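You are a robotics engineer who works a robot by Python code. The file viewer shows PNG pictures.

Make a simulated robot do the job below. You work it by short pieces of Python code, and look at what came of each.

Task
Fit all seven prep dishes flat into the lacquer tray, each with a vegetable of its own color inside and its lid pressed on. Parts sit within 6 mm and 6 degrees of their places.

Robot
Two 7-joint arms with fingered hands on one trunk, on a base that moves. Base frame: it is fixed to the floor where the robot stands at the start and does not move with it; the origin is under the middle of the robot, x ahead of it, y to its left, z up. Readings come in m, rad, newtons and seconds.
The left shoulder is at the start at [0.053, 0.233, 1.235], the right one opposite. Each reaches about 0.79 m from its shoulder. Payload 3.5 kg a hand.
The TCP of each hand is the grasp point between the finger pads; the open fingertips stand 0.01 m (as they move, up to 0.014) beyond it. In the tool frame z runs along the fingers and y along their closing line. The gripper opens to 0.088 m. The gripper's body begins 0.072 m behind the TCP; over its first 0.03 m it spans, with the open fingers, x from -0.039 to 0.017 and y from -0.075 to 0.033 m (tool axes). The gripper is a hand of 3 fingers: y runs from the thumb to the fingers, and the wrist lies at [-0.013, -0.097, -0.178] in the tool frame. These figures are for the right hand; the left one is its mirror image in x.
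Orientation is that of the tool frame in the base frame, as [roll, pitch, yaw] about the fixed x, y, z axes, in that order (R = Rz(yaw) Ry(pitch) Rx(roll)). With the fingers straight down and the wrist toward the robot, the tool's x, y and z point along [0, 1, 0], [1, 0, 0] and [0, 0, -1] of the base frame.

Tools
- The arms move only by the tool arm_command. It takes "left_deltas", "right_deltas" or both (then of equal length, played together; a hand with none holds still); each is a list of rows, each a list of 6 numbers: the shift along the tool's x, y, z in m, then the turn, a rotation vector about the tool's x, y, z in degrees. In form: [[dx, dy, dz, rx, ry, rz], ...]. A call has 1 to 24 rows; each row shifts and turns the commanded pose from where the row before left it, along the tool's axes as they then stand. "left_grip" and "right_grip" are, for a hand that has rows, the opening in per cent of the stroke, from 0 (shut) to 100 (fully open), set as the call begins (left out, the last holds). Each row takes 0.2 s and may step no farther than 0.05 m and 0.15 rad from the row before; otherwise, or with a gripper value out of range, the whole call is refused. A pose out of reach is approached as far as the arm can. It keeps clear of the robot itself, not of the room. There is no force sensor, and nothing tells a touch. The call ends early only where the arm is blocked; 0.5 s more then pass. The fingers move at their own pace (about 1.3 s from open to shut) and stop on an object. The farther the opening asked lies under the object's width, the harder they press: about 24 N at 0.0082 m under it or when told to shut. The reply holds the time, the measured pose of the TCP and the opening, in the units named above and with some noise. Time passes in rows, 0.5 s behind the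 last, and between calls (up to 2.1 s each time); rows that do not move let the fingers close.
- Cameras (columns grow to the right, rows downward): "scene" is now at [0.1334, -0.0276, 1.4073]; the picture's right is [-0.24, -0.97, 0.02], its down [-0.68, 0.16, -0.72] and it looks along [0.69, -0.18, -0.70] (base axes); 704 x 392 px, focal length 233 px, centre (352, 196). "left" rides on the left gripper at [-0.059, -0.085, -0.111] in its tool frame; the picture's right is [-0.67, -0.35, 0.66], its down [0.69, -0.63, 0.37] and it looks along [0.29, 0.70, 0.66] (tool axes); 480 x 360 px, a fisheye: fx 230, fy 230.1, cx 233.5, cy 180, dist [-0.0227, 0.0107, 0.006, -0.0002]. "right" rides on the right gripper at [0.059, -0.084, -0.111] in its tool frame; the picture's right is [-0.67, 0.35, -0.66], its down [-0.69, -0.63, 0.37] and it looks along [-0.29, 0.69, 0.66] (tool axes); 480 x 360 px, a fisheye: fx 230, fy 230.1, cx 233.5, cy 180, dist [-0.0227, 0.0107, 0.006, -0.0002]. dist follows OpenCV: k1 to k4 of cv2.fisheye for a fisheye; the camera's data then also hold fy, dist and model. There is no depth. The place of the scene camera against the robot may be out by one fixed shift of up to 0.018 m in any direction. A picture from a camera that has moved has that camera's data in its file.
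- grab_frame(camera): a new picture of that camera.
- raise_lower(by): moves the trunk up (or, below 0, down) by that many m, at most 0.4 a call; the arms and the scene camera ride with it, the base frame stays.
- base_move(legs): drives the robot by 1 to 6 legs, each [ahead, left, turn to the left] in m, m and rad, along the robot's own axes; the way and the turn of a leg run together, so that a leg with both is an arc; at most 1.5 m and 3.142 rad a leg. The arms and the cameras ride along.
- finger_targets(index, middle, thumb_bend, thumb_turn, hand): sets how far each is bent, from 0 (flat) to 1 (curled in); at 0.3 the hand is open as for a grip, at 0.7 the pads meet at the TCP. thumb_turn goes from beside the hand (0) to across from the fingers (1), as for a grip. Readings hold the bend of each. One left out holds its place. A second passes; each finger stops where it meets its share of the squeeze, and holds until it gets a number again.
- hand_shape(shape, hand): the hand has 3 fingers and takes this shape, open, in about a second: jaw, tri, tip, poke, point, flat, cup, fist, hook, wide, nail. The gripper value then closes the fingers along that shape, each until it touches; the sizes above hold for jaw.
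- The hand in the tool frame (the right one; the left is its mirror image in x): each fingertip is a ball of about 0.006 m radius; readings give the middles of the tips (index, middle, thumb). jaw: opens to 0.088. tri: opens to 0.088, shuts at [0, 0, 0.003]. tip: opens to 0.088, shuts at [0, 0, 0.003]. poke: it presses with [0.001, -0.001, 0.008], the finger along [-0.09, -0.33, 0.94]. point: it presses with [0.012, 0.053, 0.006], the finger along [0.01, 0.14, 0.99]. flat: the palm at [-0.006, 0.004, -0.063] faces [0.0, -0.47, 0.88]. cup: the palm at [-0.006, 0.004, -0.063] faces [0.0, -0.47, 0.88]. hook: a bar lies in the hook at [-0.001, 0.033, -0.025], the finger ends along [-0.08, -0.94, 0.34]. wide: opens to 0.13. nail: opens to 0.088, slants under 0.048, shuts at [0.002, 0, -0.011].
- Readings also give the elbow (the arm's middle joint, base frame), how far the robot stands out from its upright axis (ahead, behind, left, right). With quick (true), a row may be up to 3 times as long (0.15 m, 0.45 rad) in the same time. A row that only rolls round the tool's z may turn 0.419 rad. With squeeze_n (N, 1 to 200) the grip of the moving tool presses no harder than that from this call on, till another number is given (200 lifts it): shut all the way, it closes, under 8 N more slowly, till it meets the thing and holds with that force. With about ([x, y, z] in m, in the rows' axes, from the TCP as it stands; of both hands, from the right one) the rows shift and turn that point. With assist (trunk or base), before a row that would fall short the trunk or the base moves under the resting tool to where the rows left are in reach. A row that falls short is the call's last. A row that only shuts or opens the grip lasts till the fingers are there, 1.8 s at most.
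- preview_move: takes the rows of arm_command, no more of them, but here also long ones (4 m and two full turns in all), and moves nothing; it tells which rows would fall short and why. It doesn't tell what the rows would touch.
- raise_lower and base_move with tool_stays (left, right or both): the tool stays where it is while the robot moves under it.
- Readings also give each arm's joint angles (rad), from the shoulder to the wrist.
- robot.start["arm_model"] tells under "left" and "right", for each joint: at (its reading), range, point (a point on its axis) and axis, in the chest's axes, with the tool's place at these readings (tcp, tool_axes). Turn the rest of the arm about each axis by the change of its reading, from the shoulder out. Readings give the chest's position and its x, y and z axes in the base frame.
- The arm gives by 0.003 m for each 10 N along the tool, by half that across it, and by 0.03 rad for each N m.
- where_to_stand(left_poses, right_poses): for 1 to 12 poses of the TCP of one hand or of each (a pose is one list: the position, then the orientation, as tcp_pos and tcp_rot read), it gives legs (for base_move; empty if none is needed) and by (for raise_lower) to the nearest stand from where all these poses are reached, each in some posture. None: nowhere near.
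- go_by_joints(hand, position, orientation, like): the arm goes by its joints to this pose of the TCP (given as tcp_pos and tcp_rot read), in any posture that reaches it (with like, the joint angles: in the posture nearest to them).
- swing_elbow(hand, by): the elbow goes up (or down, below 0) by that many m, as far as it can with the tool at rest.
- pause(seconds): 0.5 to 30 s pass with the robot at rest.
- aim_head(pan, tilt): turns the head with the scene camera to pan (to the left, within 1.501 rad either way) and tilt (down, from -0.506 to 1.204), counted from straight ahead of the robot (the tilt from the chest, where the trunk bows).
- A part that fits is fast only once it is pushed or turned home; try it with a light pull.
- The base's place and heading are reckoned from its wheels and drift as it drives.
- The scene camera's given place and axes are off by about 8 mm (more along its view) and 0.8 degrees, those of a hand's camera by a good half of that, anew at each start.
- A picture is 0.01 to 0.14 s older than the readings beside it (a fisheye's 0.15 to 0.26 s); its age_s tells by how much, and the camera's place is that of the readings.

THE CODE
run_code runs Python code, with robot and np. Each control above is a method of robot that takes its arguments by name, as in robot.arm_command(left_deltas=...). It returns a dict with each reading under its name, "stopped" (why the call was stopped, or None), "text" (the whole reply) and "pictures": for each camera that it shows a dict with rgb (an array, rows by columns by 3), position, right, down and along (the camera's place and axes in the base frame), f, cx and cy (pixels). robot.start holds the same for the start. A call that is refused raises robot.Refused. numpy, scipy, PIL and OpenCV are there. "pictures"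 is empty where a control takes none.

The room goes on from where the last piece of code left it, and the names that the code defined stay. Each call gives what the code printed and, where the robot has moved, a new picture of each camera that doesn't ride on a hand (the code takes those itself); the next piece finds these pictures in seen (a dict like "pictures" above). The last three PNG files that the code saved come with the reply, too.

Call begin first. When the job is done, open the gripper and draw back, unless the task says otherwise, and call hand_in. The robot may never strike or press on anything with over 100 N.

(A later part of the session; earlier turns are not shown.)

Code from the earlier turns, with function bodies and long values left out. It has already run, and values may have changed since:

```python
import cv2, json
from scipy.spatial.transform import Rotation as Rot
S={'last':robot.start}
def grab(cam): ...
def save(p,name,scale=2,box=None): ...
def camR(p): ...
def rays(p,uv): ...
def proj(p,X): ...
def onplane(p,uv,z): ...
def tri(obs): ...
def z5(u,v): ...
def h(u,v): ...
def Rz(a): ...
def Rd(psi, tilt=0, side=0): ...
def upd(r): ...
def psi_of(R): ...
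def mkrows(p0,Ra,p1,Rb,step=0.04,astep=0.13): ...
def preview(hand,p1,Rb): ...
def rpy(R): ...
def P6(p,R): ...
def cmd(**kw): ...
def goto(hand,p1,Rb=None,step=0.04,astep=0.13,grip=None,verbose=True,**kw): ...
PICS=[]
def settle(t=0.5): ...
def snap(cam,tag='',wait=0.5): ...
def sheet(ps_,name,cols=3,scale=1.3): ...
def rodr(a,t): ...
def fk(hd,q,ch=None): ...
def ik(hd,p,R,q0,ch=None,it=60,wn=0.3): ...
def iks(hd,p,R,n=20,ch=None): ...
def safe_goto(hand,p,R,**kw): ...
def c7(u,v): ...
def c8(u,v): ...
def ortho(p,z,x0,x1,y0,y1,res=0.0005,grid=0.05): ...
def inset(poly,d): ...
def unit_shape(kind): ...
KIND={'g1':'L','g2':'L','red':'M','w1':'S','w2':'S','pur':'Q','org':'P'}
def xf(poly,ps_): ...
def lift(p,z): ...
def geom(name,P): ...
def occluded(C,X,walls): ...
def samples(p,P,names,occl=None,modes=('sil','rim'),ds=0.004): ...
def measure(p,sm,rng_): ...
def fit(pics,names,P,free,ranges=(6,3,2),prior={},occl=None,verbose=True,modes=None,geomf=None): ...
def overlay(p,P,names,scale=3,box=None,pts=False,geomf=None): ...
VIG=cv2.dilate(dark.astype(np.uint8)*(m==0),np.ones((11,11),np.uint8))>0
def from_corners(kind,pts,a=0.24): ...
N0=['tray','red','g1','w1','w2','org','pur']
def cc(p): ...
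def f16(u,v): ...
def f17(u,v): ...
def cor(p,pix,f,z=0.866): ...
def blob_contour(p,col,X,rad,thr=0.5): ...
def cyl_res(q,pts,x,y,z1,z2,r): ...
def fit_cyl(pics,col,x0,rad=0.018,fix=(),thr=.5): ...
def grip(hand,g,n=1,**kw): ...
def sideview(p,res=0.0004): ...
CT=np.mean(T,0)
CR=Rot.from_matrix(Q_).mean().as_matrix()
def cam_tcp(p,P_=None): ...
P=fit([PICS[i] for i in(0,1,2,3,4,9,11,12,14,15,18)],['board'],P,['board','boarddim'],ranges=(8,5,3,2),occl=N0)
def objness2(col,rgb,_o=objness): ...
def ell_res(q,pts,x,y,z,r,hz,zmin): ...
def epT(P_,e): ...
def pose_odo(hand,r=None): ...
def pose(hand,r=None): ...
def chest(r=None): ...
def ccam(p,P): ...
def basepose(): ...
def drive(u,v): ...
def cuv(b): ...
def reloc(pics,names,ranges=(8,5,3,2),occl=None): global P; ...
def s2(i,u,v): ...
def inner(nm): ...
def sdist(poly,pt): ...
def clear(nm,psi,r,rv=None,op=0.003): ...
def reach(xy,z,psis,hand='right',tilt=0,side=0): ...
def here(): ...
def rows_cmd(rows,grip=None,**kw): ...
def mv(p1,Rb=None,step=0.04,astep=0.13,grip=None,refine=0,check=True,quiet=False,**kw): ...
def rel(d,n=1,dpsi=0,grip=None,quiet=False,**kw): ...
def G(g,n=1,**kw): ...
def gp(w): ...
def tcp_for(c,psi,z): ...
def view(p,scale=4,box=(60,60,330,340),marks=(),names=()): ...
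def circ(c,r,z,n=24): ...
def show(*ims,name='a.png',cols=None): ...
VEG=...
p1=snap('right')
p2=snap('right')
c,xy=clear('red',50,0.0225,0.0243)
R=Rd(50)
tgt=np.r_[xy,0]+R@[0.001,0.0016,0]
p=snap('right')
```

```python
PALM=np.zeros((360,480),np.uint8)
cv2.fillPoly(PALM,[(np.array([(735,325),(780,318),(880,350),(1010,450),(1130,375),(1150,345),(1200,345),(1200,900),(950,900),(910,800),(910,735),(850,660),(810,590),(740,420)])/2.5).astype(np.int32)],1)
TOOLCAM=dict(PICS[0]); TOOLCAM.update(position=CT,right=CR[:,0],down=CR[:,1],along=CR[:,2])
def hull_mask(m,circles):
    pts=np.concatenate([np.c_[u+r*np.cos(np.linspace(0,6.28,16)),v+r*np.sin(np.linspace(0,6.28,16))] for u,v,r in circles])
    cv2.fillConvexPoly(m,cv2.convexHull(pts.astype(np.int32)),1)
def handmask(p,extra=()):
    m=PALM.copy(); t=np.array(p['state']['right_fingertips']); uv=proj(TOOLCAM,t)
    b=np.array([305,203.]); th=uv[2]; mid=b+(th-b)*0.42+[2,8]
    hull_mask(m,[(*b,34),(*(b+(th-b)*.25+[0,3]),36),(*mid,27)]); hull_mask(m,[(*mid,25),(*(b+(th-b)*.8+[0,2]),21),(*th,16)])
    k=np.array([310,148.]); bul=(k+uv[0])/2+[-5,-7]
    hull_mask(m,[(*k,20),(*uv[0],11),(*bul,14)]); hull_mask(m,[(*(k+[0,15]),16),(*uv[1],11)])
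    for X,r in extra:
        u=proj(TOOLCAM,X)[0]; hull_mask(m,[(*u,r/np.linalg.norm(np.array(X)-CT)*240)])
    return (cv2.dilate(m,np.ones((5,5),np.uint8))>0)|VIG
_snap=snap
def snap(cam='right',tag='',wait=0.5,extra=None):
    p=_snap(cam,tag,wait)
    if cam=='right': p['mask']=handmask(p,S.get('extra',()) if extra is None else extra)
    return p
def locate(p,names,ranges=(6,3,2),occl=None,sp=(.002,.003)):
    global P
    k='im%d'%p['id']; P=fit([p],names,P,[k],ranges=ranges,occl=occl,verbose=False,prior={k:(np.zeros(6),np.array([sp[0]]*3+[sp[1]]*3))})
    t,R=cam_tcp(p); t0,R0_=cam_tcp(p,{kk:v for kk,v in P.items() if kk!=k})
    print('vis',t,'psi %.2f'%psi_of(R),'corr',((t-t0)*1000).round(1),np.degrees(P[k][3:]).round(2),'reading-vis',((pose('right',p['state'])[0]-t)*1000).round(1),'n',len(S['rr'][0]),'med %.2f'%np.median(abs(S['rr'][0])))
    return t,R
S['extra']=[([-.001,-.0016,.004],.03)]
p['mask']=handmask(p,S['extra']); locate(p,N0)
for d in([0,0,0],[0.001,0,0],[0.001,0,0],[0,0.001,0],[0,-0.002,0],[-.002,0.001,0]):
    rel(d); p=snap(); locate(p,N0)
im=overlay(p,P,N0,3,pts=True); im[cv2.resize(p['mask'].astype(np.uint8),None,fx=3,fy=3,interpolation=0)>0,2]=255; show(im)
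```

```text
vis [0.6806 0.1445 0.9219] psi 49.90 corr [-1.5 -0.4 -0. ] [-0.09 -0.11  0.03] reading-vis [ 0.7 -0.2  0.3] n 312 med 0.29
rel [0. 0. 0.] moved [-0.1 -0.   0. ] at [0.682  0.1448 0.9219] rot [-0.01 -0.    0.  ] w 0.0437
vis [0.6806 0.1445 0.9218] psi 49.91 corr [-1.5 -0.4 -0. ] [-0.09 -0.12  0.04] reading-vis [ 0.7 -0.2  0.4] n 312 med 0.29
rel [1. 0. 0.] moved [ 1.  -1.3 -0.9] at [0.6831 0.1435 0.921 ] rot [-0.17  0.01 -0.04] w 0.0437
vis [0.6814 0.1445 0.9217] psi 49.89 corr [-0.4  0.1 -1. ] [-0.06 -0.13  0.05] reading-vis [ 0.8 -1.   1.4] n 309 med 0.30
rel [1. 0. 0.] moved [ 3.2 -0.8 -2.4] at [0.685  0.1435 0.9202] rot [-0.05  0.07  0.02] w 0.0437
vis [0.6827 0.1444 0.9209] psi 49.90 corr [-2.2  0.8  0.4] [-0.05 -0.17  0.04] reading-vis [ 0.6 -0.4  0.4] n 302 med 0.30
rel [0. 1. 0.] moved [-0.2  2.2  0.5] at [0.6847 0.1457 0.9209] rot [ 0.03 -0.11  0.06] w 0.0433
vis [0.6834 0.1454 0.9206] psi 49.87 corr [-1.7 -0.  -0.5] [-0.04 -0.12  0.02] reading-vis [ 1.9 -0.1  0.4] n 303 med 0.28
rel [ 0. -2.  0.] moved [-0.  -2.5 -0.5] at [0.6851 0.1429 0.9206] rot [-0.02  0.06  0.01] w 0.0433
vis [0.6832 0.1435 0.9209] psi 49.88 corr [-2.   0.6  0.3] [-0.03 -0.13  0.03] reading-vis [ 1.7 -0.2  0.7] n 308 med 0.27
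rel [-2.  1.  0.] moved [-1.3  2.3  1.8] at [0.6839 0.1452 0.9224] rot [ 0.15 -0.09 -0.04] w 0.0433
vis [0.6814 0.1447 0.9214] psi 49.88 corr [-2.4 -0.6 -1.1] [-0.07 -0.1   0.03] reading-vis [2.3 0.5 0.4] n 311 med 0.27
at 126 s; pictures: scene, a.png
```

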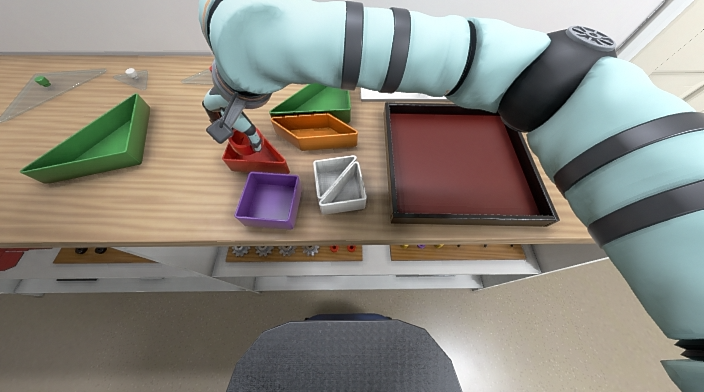

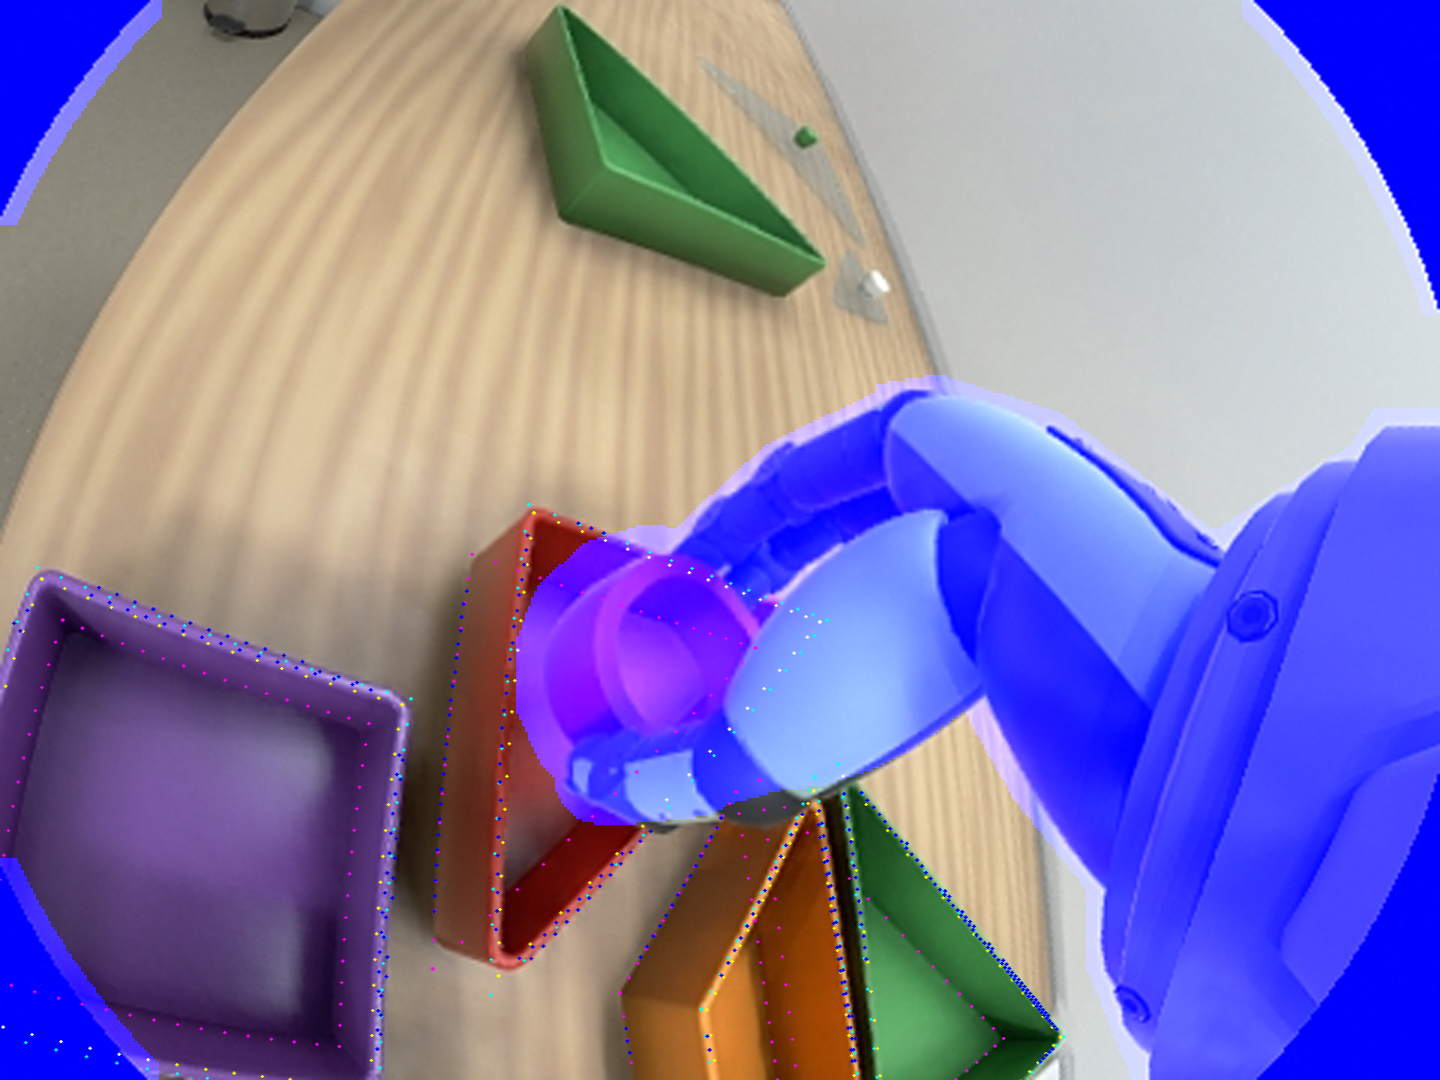

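```python
def handmask(p,extra=()):
    m=PALM.copy(); t=np.array(p['state']['right_fingertips']); uv=proj(TOOLCAM,t)
    b=np.array([305,203.]); th=uv[2]; mid=b+(th-b)*0.5+[4,17]
    hull_mask(m,[(*b,34),(*(b+(th-b)*.25+[0,6]),36),(*mid,27),(325,235,8)]); hull_mask(m,[(*mid,26),(*(b+(th-b)*.82+[2,8]),22),(*th,16)])
    k=np.array([310,148.]); bul=(k+uv[0])/2+[-5,-7]
    hull_mask(m,[(*k,20),(*uv[0],11),(*bul,14)]); hull_mask(m,[(*(k+[0,15]),16),(*uv[1],11)])
    for X,r in extra:
        u=proj(TOOLCAM,X)[0]; hull_mask(m,[(*u,r/np.linalg.norm(np.array(X)-CT)*240)])
    return (cv2.dilate(m,np.ones((5,5),np.uint8))>0)|VIG
def meas():
    a,Ra=here(); b,Rb=pose('right'); return (a+b)/2,Rot.from_matrix([Ra,Rb]).mean().as_matrix()
def sync(): S['est']=meas()
def go(p1,Rb=None,step=0.04,astep=0.13,grip=None,check=True,quiet=False,**kw):
    p0,Ra=S['est']; p1=np.array(p1,float); Rb=Ra if Rb is None else Rb
    big=np.linalg.norm(p1-p0)>0.06 or np.linalg.norm(Rot.from_matrix(Ra.T@Rb).as_rotvec())>.2
    if check and (big or np.linalg.norm(p1-p0)>0.015):
        t=robot.preview_move(right_deltas=mkrows(p0,Ra,p1,Rb,0.06,0.2))['text']
        if 'every row' not in t: raise RuntimeError('preview: '+t)
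    try: r=rows_cmd(mkrows(p0,Ra,p1,Rb,step,astep),grip,**kw)
    except RuntimeError: sync(); raise
    p,R=meas(); S['est']=(p1,Rb)
    if big: S['est']=((p1+p)/2,Rot.from_matrix([Rb,R]).mean().as_matrix())
    if not quiet: print('go',p1,'psi %.1f'%psi_of(Rb),'read-err',((p-p1)*1000).round(1),np.degrees(Rot.from_matrix(R@Rb.T).as_rotvec()).round(2),'w',r['right_gripper_width'],'elb %.2f'%r['right_elbow'][2])
    return r
def by(d,dpsi=0,step=0.04,**kw): p0,Ra=S['est']; return go(p0+np.array(d,float),Rz(dpsi)@Ra,step=step,**kw)
def goz(z,step=0.04,**kw): p0,Ra=S['est']; return go([p0[0],p0[1],z],Ra,step=step,**kw)
def fix(names,occl=None,**kw):
    p=snap(); S['est']=locate(p,names,occl=occl,**kw); return p
fix(N0)
go([tgt[0],tgt[1],0.912],R); p1=fix(N0)
go([tgt[0],tgt[1],0.888],R,step=0.006); p2=snap(); locate(p2,['pur','org','g1'],occl=N0)
show(view(p1,3,names=['red']),view(p2,3,names=['red']))
```

```text
vis [0.6814 0.1447 0.9214] psi 49.88 corr [-2.4 -0.5 -1. ] [-0.06 -0.11  0.03] reading-vis [2.3 0.5 0.4] n 295 med 0.27
go [0.6834 0.1439 0.912 ] psi 50.0 read-err [ 1.6 -0.2 -0.3] [-0.13 -0.14 -0.24] w 0.0426 elb 1.07
vis [0.6835 0.1439 0.9116] psi 49.88 corr [-1.6  0.1  0. ] [-0.06 -0.16  0.04] reading-vis [ 1.8 -0.3  0.8] n 281 med 0.23
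go [0.6834 0.1439 0.888 ] psi 50.0 read-err [1.  0.  1.4] [ 0.49  0.31 -0.2 ] w 0.043 elb 1.05
vis [0.6831 0.144  0.8893] psi 49.94 corr [-1.2 -0.4 -0.5] [-0.04 -0.1   0.13] reading-vis [ 1.4 -0.3 -0.5] n 206 med 0.31
at 129 s; pictures: scene, a.png
```

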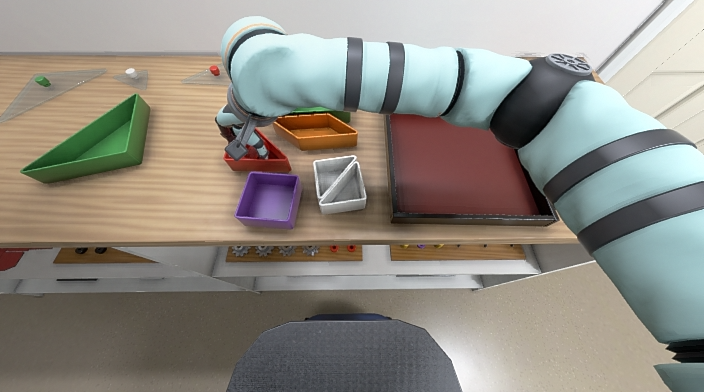

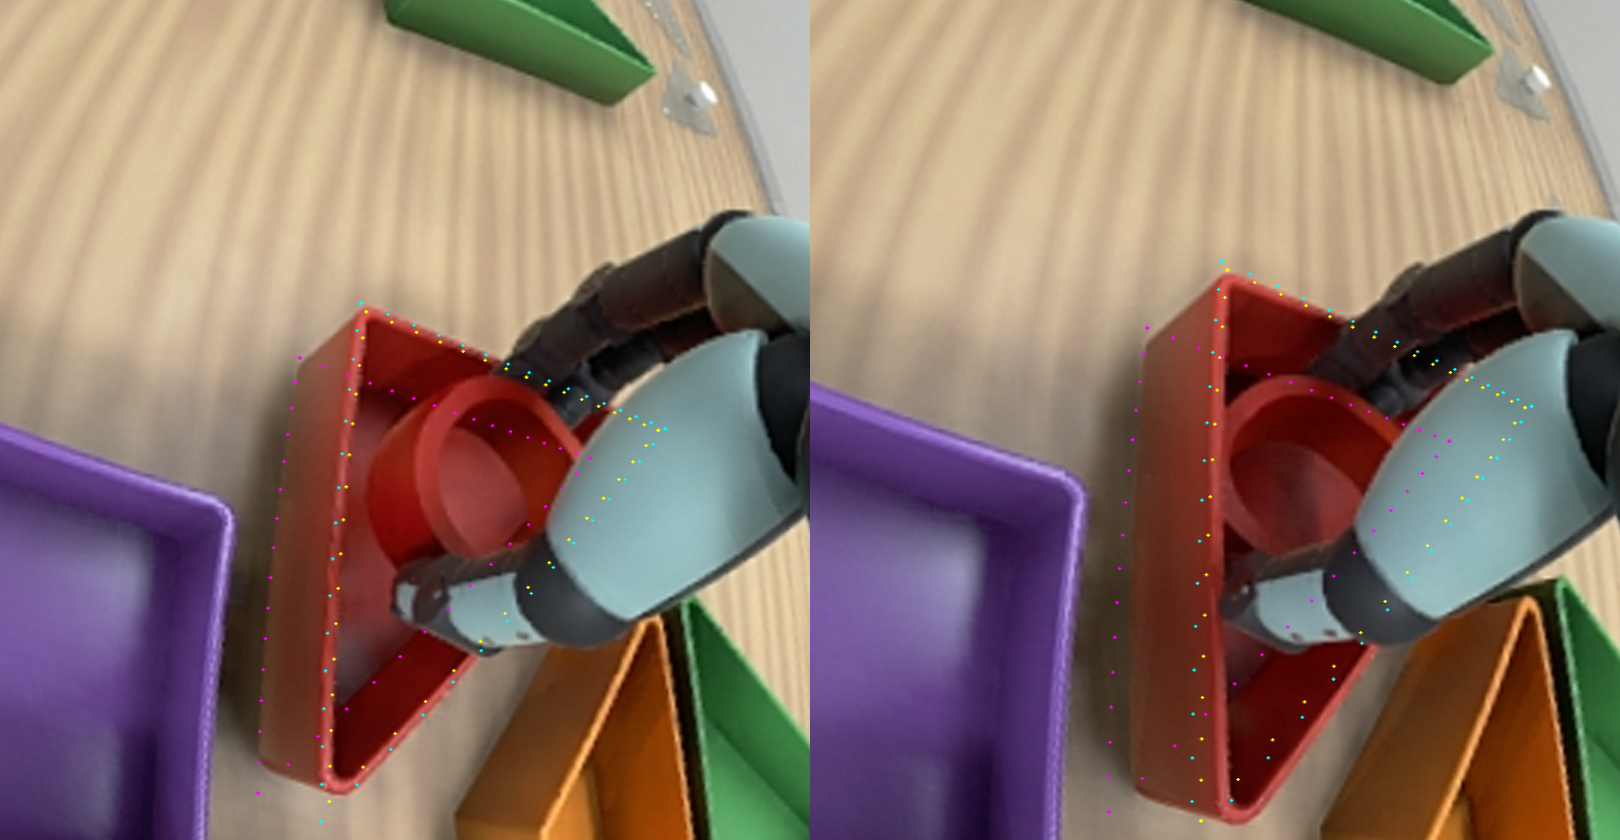

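```python
Pn=fit([p2],['red'],P,['red'],ranges=(8,5,3,2),occl=N0); print(Pn['red'],P['red'])
sc=grab('scene')
show(cv2.resize(p1['rgb'][140:300,150:310],None,fx=6,fy=6,interpolation=cv2.INTER_CUBIC),cv2.resize(p2['rgb'][140:300,150:310],None,fx=6,fy=6,interpolation=cv2.INTER_CUBIC))
save(sc,'b.png',8,(200,100,320,190)); print(S['last']['right_fingertips'])
```

```text
range 8 n [34] med [0.31]
range 5 n [39] med [0.18]
range 3 n [39] med [0.1]
range 2 n [60] med [0.34]
[ 0.6946  0.1437 -1.7348] [ 0.6928  0.1451 -1.786 ]
[[0.0048, 0.0268, 0.0039], [-0.0094, 0.0281, 0.0023], [0.0005, -0.0293, 0.0016]]
at 129 s; pictures: a.png, b.png
```

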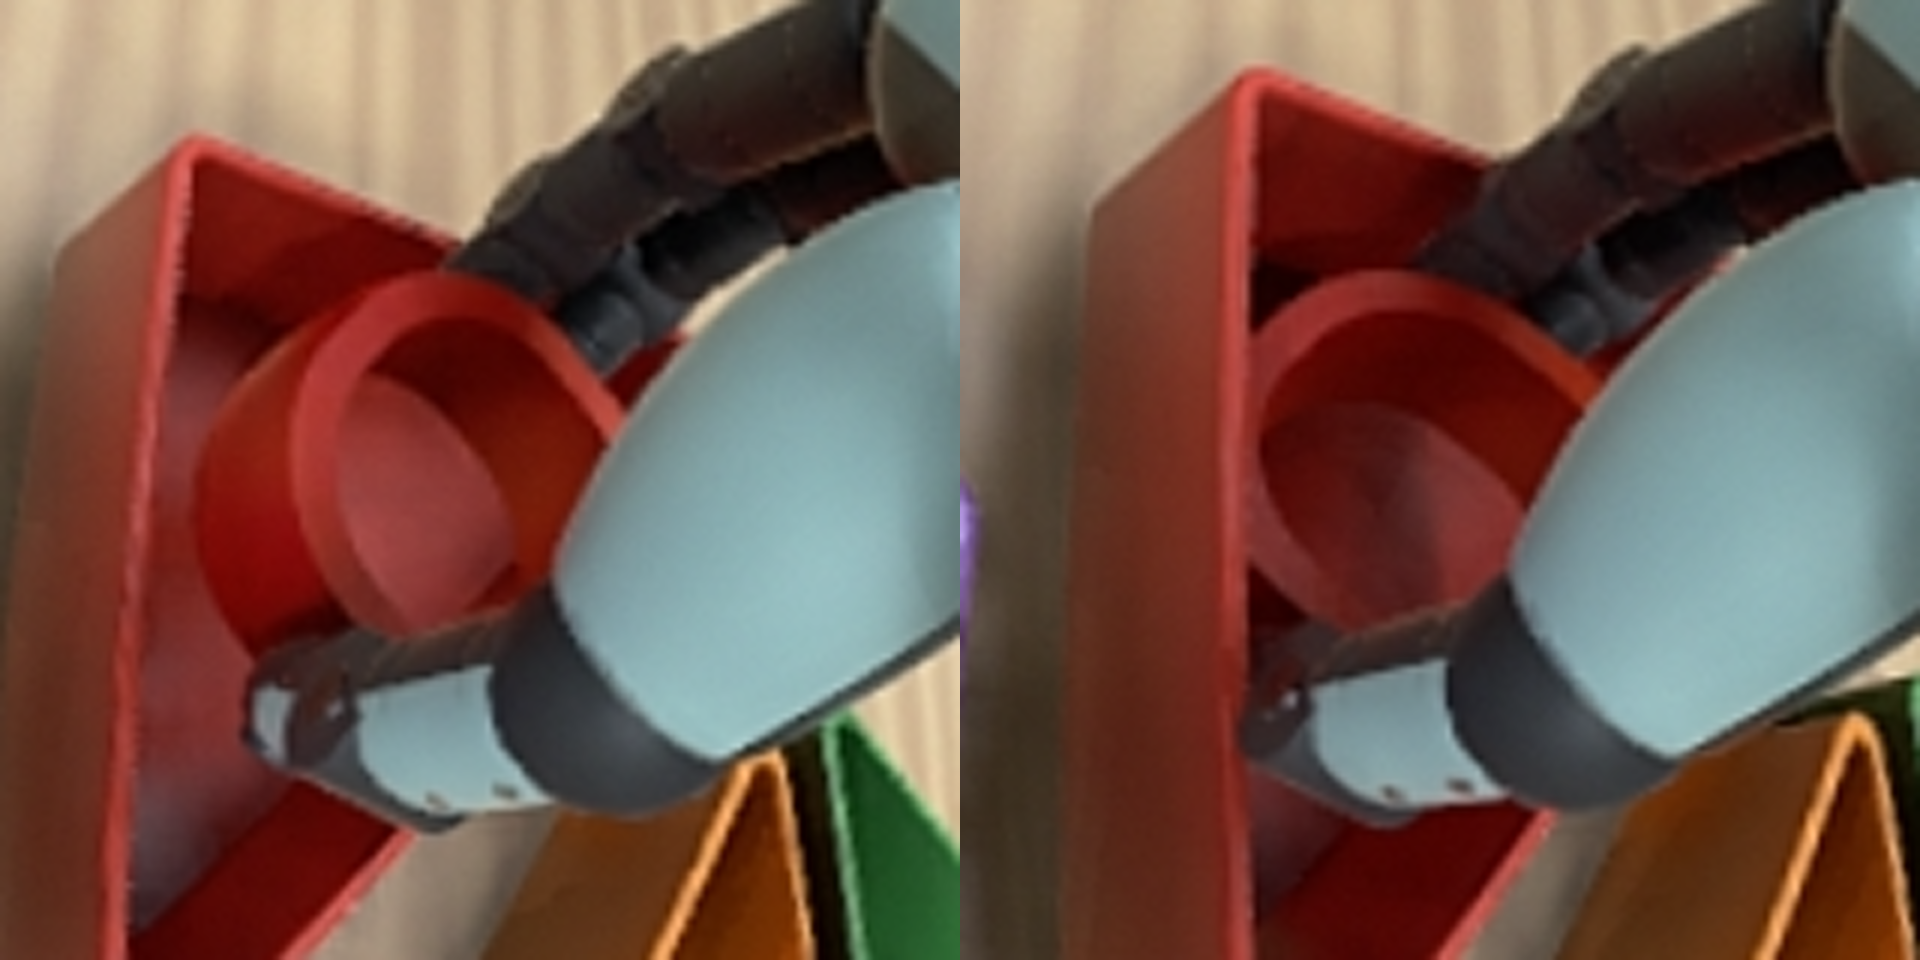

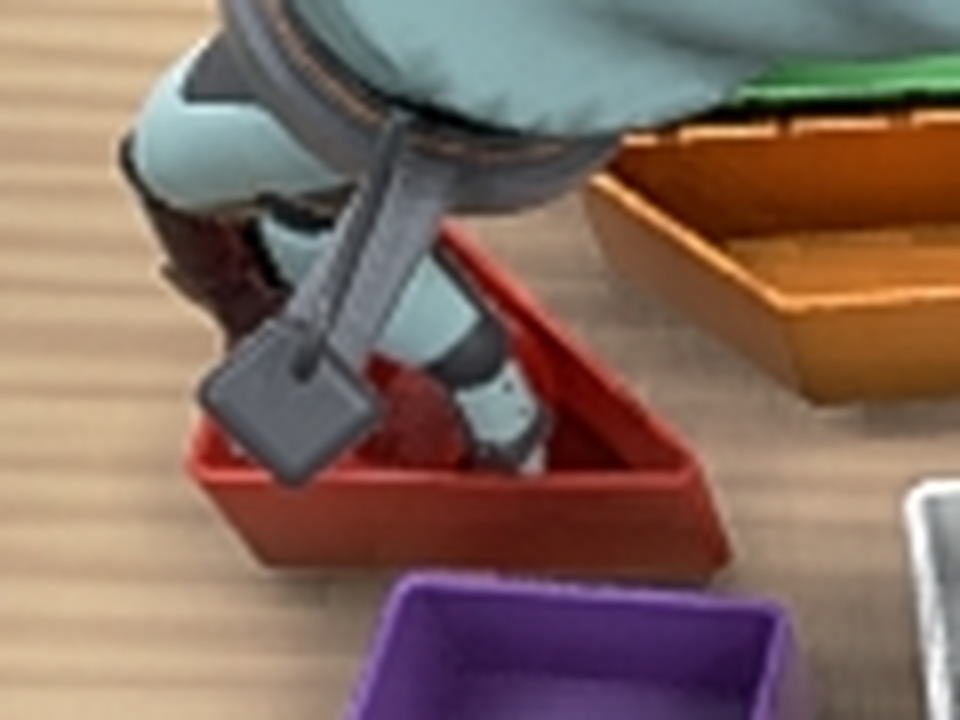

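```python
G(gp(0.050),2); p1=snap()
goz(0.90,step=0.004); p2=snap()
goz(0.94,step=0.015); S['extra']=(); p3=snap()
show(view(p1,3,(120,110,330,320)),view(p2,3,(120,110,330,320)),view(p3,3,(120,110,330,320)))
```

```text
grip 56.81818181818182 w 0.0511 [0.47, 0.46, 0.47, 0.99] [[0.0045, 0.0306, 0.0052], [-0.0087, 0.0322, 0.0032], [0.0008, -0.0337, 0.0027]]
go [0.6834 0.1439 0.9   ] psi 50.0 read-err [2.4 0.1 1. ] [ 0.36  0.33 -0.18] w 0.0504 elb 1.06
go [0.6834 0.1439 0.94  ] psi 50.0 read-err [ 1.7 -0.5 -0.1] [ 0.41  0.34 -0.12] w 0.0506 elb 1.08
at 134 s; pictures: scene, a.png
```

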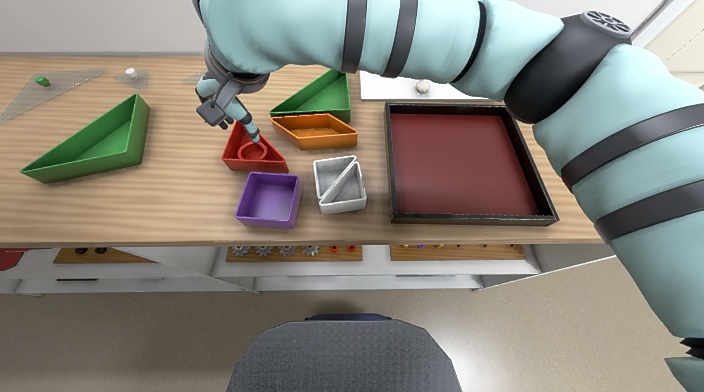

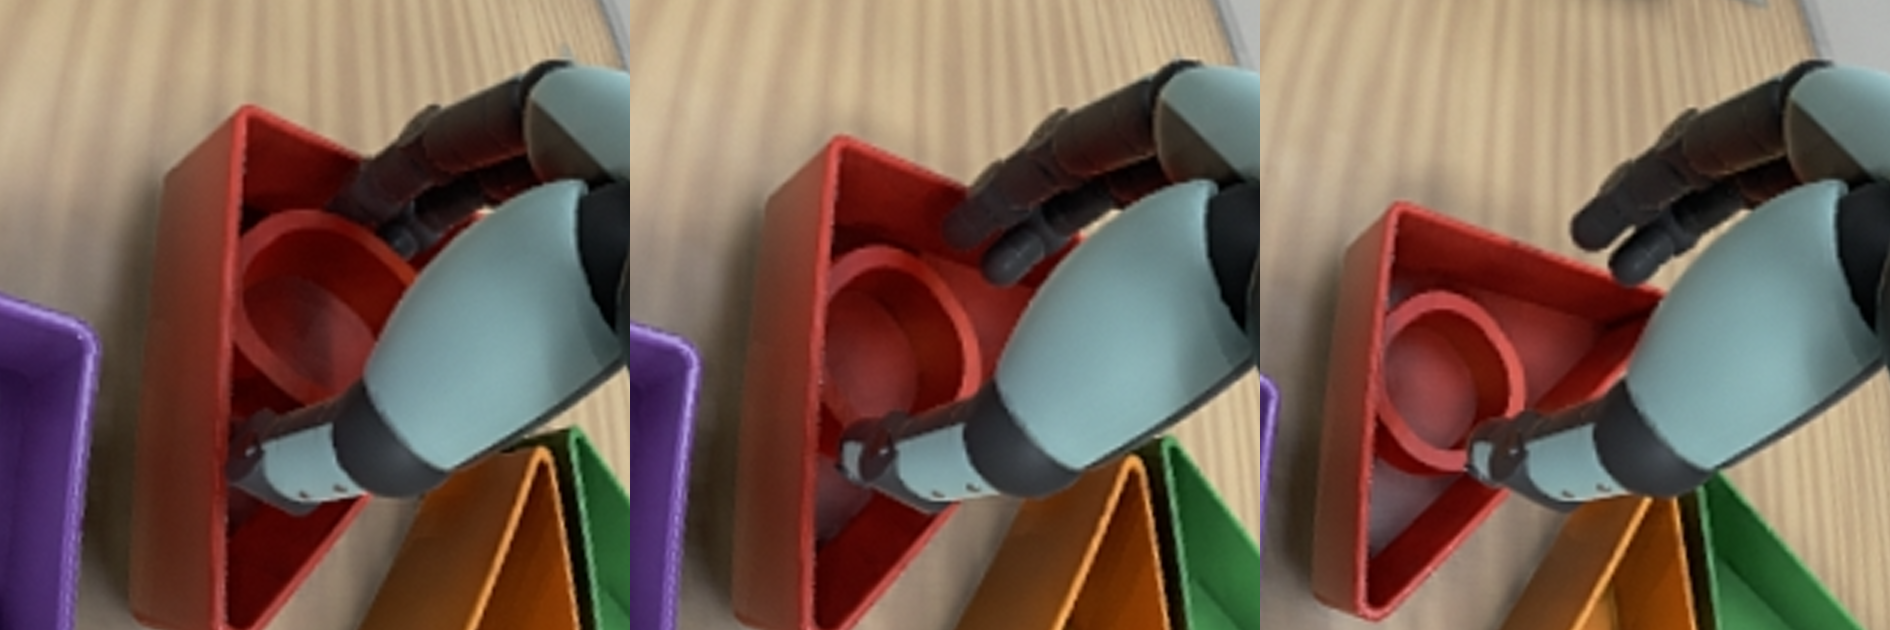

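```python
P=fit([p3],['red','pur','org','g1'],P,['red','im%d'%p3['id']],ranges=(6,4,3,2),occl=N0,prior={'im%d'%p3['id']:(np.zeros(6),np.array([.002]*3+[.003]*3))},verbose=False); print(P['red'])
def lowest(nm,psi,r,rv,cmin=0.004,op=0.003,rb=0.0075,slope=0.25,maxdepth=0.022):
    poly=inner(nm); y=np.array([np.cos(np.radians(psi)),np.sin(np.radians(psi))]); x=np.array([-y[1],y[0]])
    df=np.sqrt((r+.005)**2-.007**2)+op; dt=r+.005+op
    g=np.mgrid[-.03:.03:.0005,-.03:.03:.0005].reshape(2,-1).T+poly.mean(0); cv=sdist(poly,g)-rv; g=g[cv>=cmin]; cv=cv[cv>=cmin]
    d=np.minimum(np.minimum(sdist(poly,g+df*y+.007*x),sdist(poly,g+df*y-.007*x)),sdist(poly,g-dt*y+.002*x))
    hgt=np.where(d<0,rb,np.where(d<rb,np.sqrt(np.maximum(rb**2-d**2,0)),-np.minimum((d-rb)/slope,maxdepth)))
    k=np.argmin(hgt-0.3*cv); return hgt[k],g[k],cv[k]
for nm in('w1','w2'):
    print(nm,' '.join('%d:%.1f'%(psi,lowest(nm,psi,.0155,.0155,.0035,.002)[0]*1000) for psi in range(-70,131,10)))
    print(reach(P[nm][:2],0.9,range(-40,131,10)))
```

```text
[ 0.6939  0.1469 -1.7756]
w1 -70:6.8 -60:6.7 -50:6.6 -40:6.6 -30:6.6 -20:6.9 -10:6.8 0:6.4 10:7.5 20:7.5 30:7.5 40:7.5 50:7.5 60:7.5 70:7.5 80:7.5 90:7.2 100:6.9 110:7.0 120:6.9 130:6.3
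-40:! -30:! -20:2.1/1.20 -10:2.2/1.16 0:2.2/1.13 10:2.2/1.10 20:2.2/1.09 30:2.2/1.07 40:2.2/1.06 50:2.2/1.05 60:2.1/1.04 70:2.1/1.04 80:2.0/1.03 90:1.9/1.03 100:1.8/1.03 110:1.8/1.02 120:1.7/1.02 130:1.6/1.02
w2 -70:7.5 -60:6.9 -50:6.3 -40:5.9 -30:6.0 -20:6.2 -10:7.5 0:7.5 10:7.5 20:7.5 30:7.5 40:7.5 50:7.5 60:7.5 70:7.5 80:7.5 90:7.5 100:7.5 110:6.8 120:6.4 130:7.1
-40:! -30:! -20:! -10:2.3/1.18 0:2.4/1.14 10:2.4/1.11 20:2.4/1.09 30:2.4/1.08 40:2.4/1.06 50:2.3/1.05 60:2.3/1.05 70:2.2/1.04 80:2.2/1.04 90:2.1/1.03 100:2.0/1.03 110:1.9/1.02 120:1.9/1.02 130:1.8/1.02
at 134 s; pictures: none, as the robot has not moved
```

```python
def incenter(nm,P_=None):
    P_=P_ or P; k=KIND[nm.replace('lid_','')]
    l={'L':2**-.5,'M':.5,'S':.5*2**-.5}.get(k,0)*P_['a'][0]; o=l*(1-2**-.5)-l/3
    return xf([[o,o]],P_[nm])[0]
def over(c,psi,z,off=(0.001,0.001)):
    R=Rd(psi); return np.r_[c[:2],z]+R@[off[0],off[1],0],R
goz(0.96)
go(*over(VEG['ga1'],60,0.96),grip=gp(0.048))
go(*over(VEG['ga1'],60,0.915))
p=fix(['tray','g1'],occl=N0)
go(*over(VEG['ga1'],60,0.905))
p=snap(); locate(p,['tray','g1'],occl=N0)
show(view(p,4,(120,110,330,320),marks=[circ(VEG['ga1'],.0155,.881),[[*VEG['ga1'],.895]]]))
```

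```text
go [0.6834 0.1439 0.96  ] psi 50.0 read-err [ 0.1 -0.4  2. ] [ 0.4   0.39 -0.18] w 0.0506 elb 1.10
go [ 0.8193 -0.2187  0.96  ] psi 60.0 read-err [ 3.5 -1.9 -1.5] [ 0.47  0.59 -0.08] w 0.0481 elb 1.07
go [ 0.8193 -0.2187  0.915 ] psi 60.0 read-err [-0.2 -0.7 -0.7] [0.1  0.05 0.31] w 0.0481 elb 1.05
vis [ 0.8201 -0.2176  0.9137] psi 60.31 corr [0.5 1.5 0. ] [ 0.09 -0.09 -0.08] reading-vis [-1.7 -1.4  1.3] n 249 med 0.16
go [ 0.8193 -0.2187  0.905 ] psi 60.0 read-err [ 0.2 -2.2 -0.5] [ 0.12  0.17 -0.19] w 0.0481 elb 1.04
vis [ 0.8194 -0.2185  0.9045] psi 59.80 corr [ 0.1  2.2 -0.3] [ 0.03 -0.05 -0.03] reading-vis [ 0.2 -2.4  0.2] n 213 med 0.20
at 140 s; pictures: scene, a.png
```

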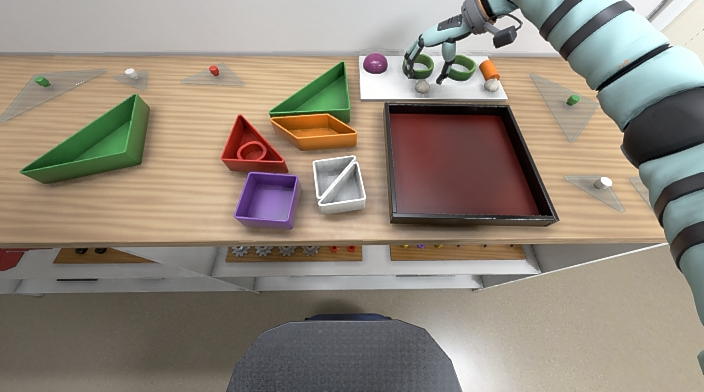

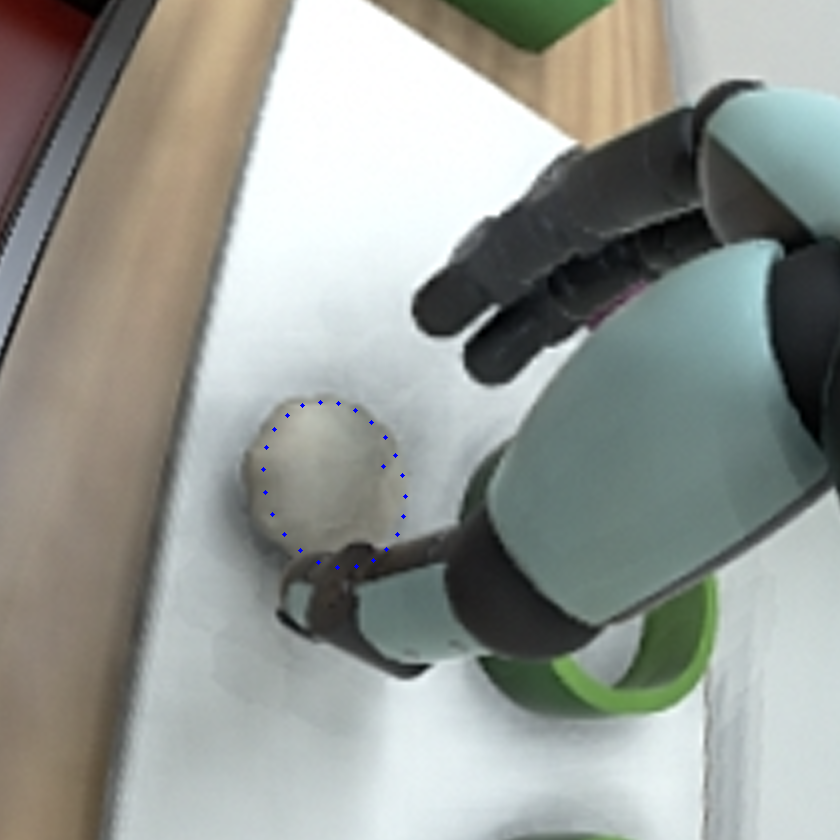

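```python
go(*over(VEG['ga1'],60,0.882),step=0.01)
G(0,1,squeeze_n=8); G(0,3)
S['extra']=[([-.001,-.001,.003],.019)]
p1=snap(); goz(0.90,step=0.007); goz(0.945); p2=snap()
print(S['last']['right_fingertips'])
if S['last']['right_gripper_width']>0.02:
    go(*over(incenter('w1'),60,0.945)); go(*over(incenter('w1'),60,0.922)); p3=fix(N0)
    show(view(p1,3,(120,110,330,320)),view(p2,3,(120,110,330,320)),view(p3,3,(120,110,330,320),names=['w1'],marks=[circ(incenter('w1'),.0155,.919)]))
else: show(view(p1,3),view(p2,3))
```

```text
go [ 0.8193 -0.2187  0.882 ] psi 60.0 read-err [-1.5 -0.6 -1.7] [ 0.11  0.15 -0.15] w 0.0481 elb 1.03
grip 0 w 0.0254 [0.6, 0.6, 0.55, 1.0] [[0.0051, 0.0165, 0.0048], [-0.0084, 0.0177, 0.0027], [-0.0001, -0.0211, 0.0023]]
grip 0 w 0.0254 [0.6, 0.6, 0.56, 1.0] [[0.0051, 0.0165, 0.0048], [-0.0084, 0.0177, 0.0027], [-0.0001, -0.0211, 0.0023]]
go [ 0.8193 -0.2187  0.9   ] psi 60.0 read-err [ 0.6  0.  -1.1] [ 0.13  0.19 -0.16] w 0.0254 elb 1.03
go [ 0.8193 -0.2187  0.945 ] psi 60.0 read-err [-0.5 -1.4 -0.1] [ 0.12  0.16 -0.2 ] w 0.0254 elb 1.06
[[0.0051, 0.0165, 0.0048], [-0.0084, 0.0177, 0.0027], [-0.0001, -0.0211, 0.0023]]
go [0.6142 0.0142 0.945 ] psi 60.0 read-err [ 1.6 -1.2 -0.3] [ 0.09  0.1  -0.19] w 0.0243 elb 1.07
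go [0.6142 0.0142 0.922 ] psi 60.0 read-err [ 0.9  0.1 -0.4] [ 0.09  0.18 -0.17] w 0.0233 elb 1.05
vis [0.6143 0.0155 0.9208] psi 59.85 corr [-0.2  1.1 -1.2] [-0.04 -0.12  0.  ] reading-vis [ 1.1 -0.6  0.9] n 447 med 0.27
at 149 s; pictures: scene, a.png
```

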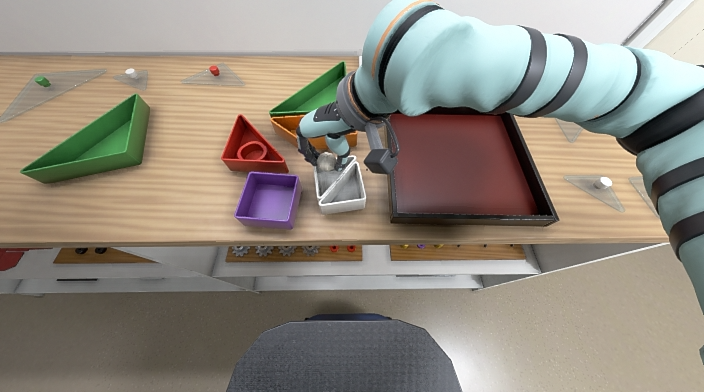

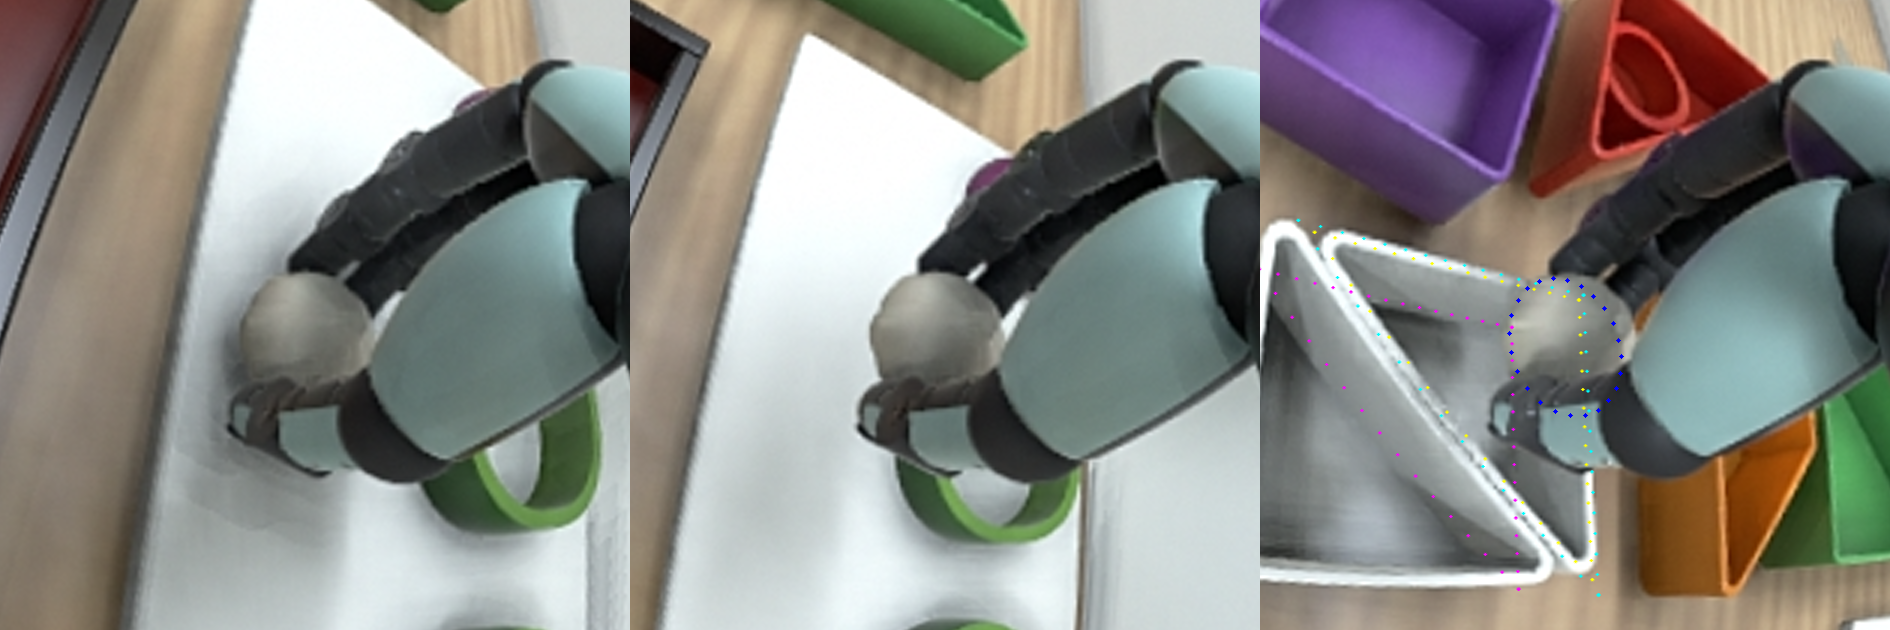

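```python
print(S['last']['right_fingertips'])
go(*over(incenter('w1'),60,0.9085,(0.0015,0.001)),step=0.006)
p1=snap()
G(gp(0.036),2); p2=snap()
goz(0.95,step=0.02); S['extra']=(); p3=snap()
show(view(p1,3,(120,110,330,320)),view(p2,3,(120,110,330,320)),view(p3,3,(90,130,300,340)))
```

```text
[[0.0042, 0.0173, 0.004], [-0.0092, 0.0178, 0.0033], [0.0005, -0.022, 0.0034]]
go [0.6138 0.0145 0.9085] psi 60.0 read-err [-0.9 -0.1  0.2] [ 0.1   0.21 -0.22] w 0.0233 elb 1.04
grip 40.90909090909091 w 0.035 [0.54, 0.53, 0.54, 1.0] [[0.0056, 0.0239, 0.0024], [-0.0088, 0.0246, 0.0043], [-0.0002, -0.0246, 0.0031]]
go [0.6138 0.0145 0.95  ] psi 60.0 read-err [ 0.2 -0.4  0.9] [ 0.08  0.12 -0.1 ] w 0.0342 elb 1.07
at 154 s; pictures: scene, a.png
```

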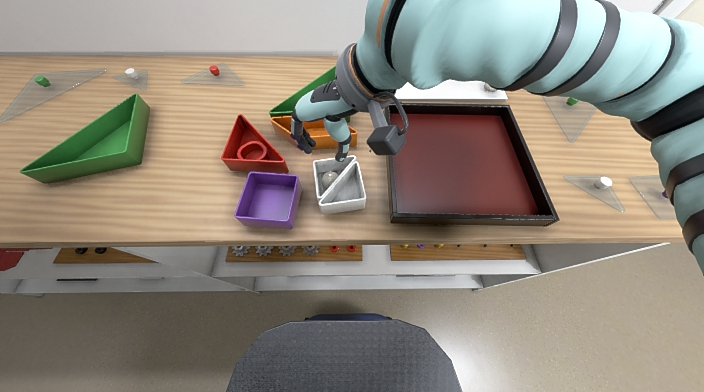

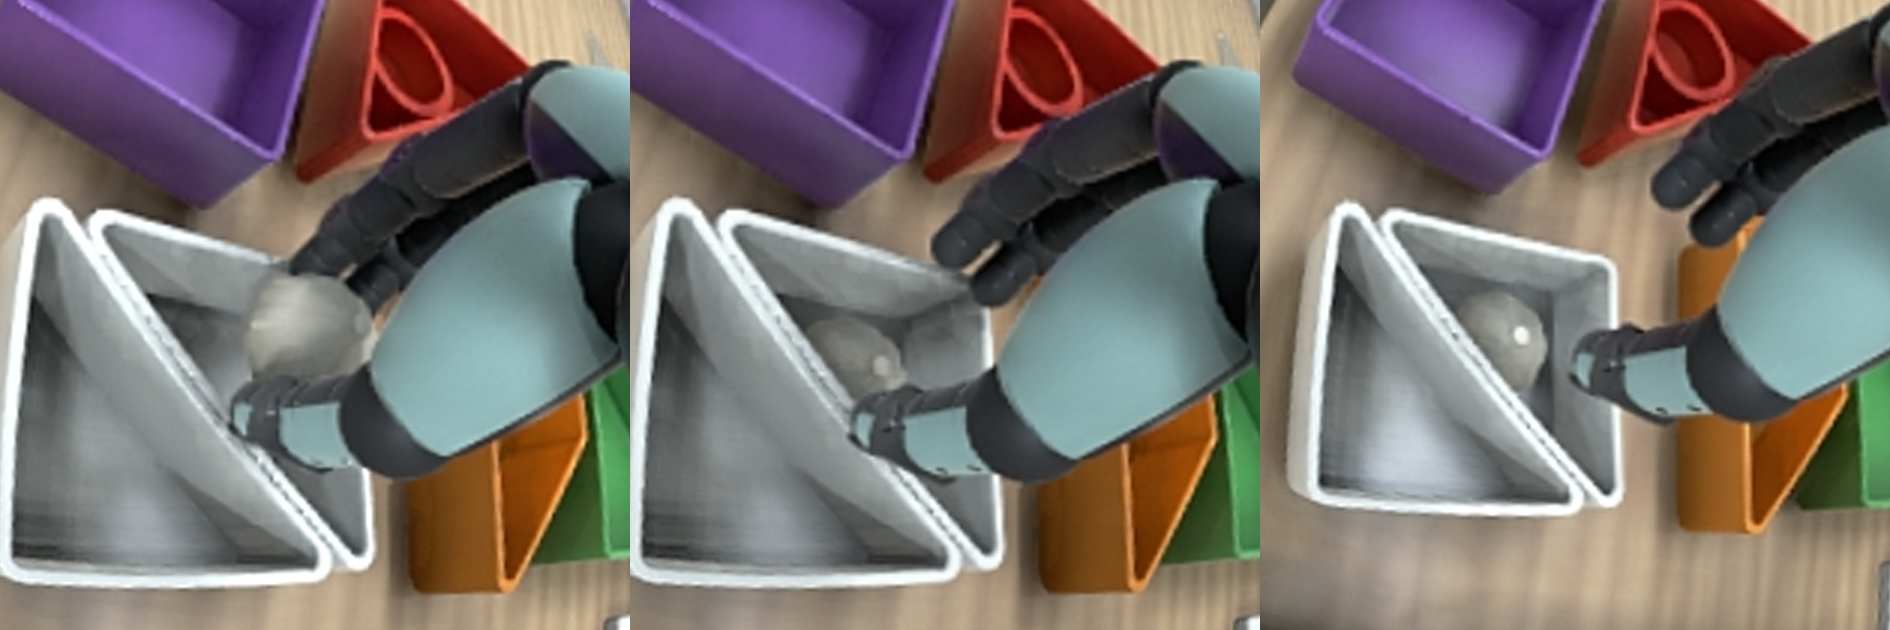

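```python
go(*over(VEG['ga2'],55,0.955),grip=gp(0.046))
go(*over(VEG['ga2'],55,0.915))
p=fix(['tray','g1'],occl=N0)
go(*over(VEG['ga2'],55,0.905))
p=snap(); locate(p,['tray','g1'],occl=N0)
show(view(p,4,(120,110,330,320),marks=[circ(VEG['ga2'],.0155,.880),[[*VEG['ga2'],.895]]]))
```

```text
go [ 0.8018 -0.3758  0.955 ] psi 55.0 read-err [0.6 0.3 0.9] [-0.1   0.22  0.14] w 0.0447 elb 1.08
go [ 0.8018 -0.3758  0.915 ] psi 55.0 read-err [ 1.1  1.2 -0.1] [-0.13  0.19  0.19] w 0.0447 elb 1.06
vis [ 0.802  -0.3739  0.9147] psi 55.33 corr [-0.6  1.2  0.7] [ 0.06 -0.02  0.07] reading-vis [ 0.9 -0.6  0.8] n 126 med 0.41
go [ 0.8018 -0.3758  0.905 ] psi 55.0 read-err [-0.  -1.7 -0.3] [-0.16 -0.22 -0.42] w 0.0447 elb 1.05
vis [ 0.8019 -0.3772  0.9057] psi 54.70 corr [0.3 1.  0.4] [0.04 0.   0.06] reading-vis [-0.3  0.6 -1. ] n 141 med 0.17
at 160 s; pictures: scene, a.png
```

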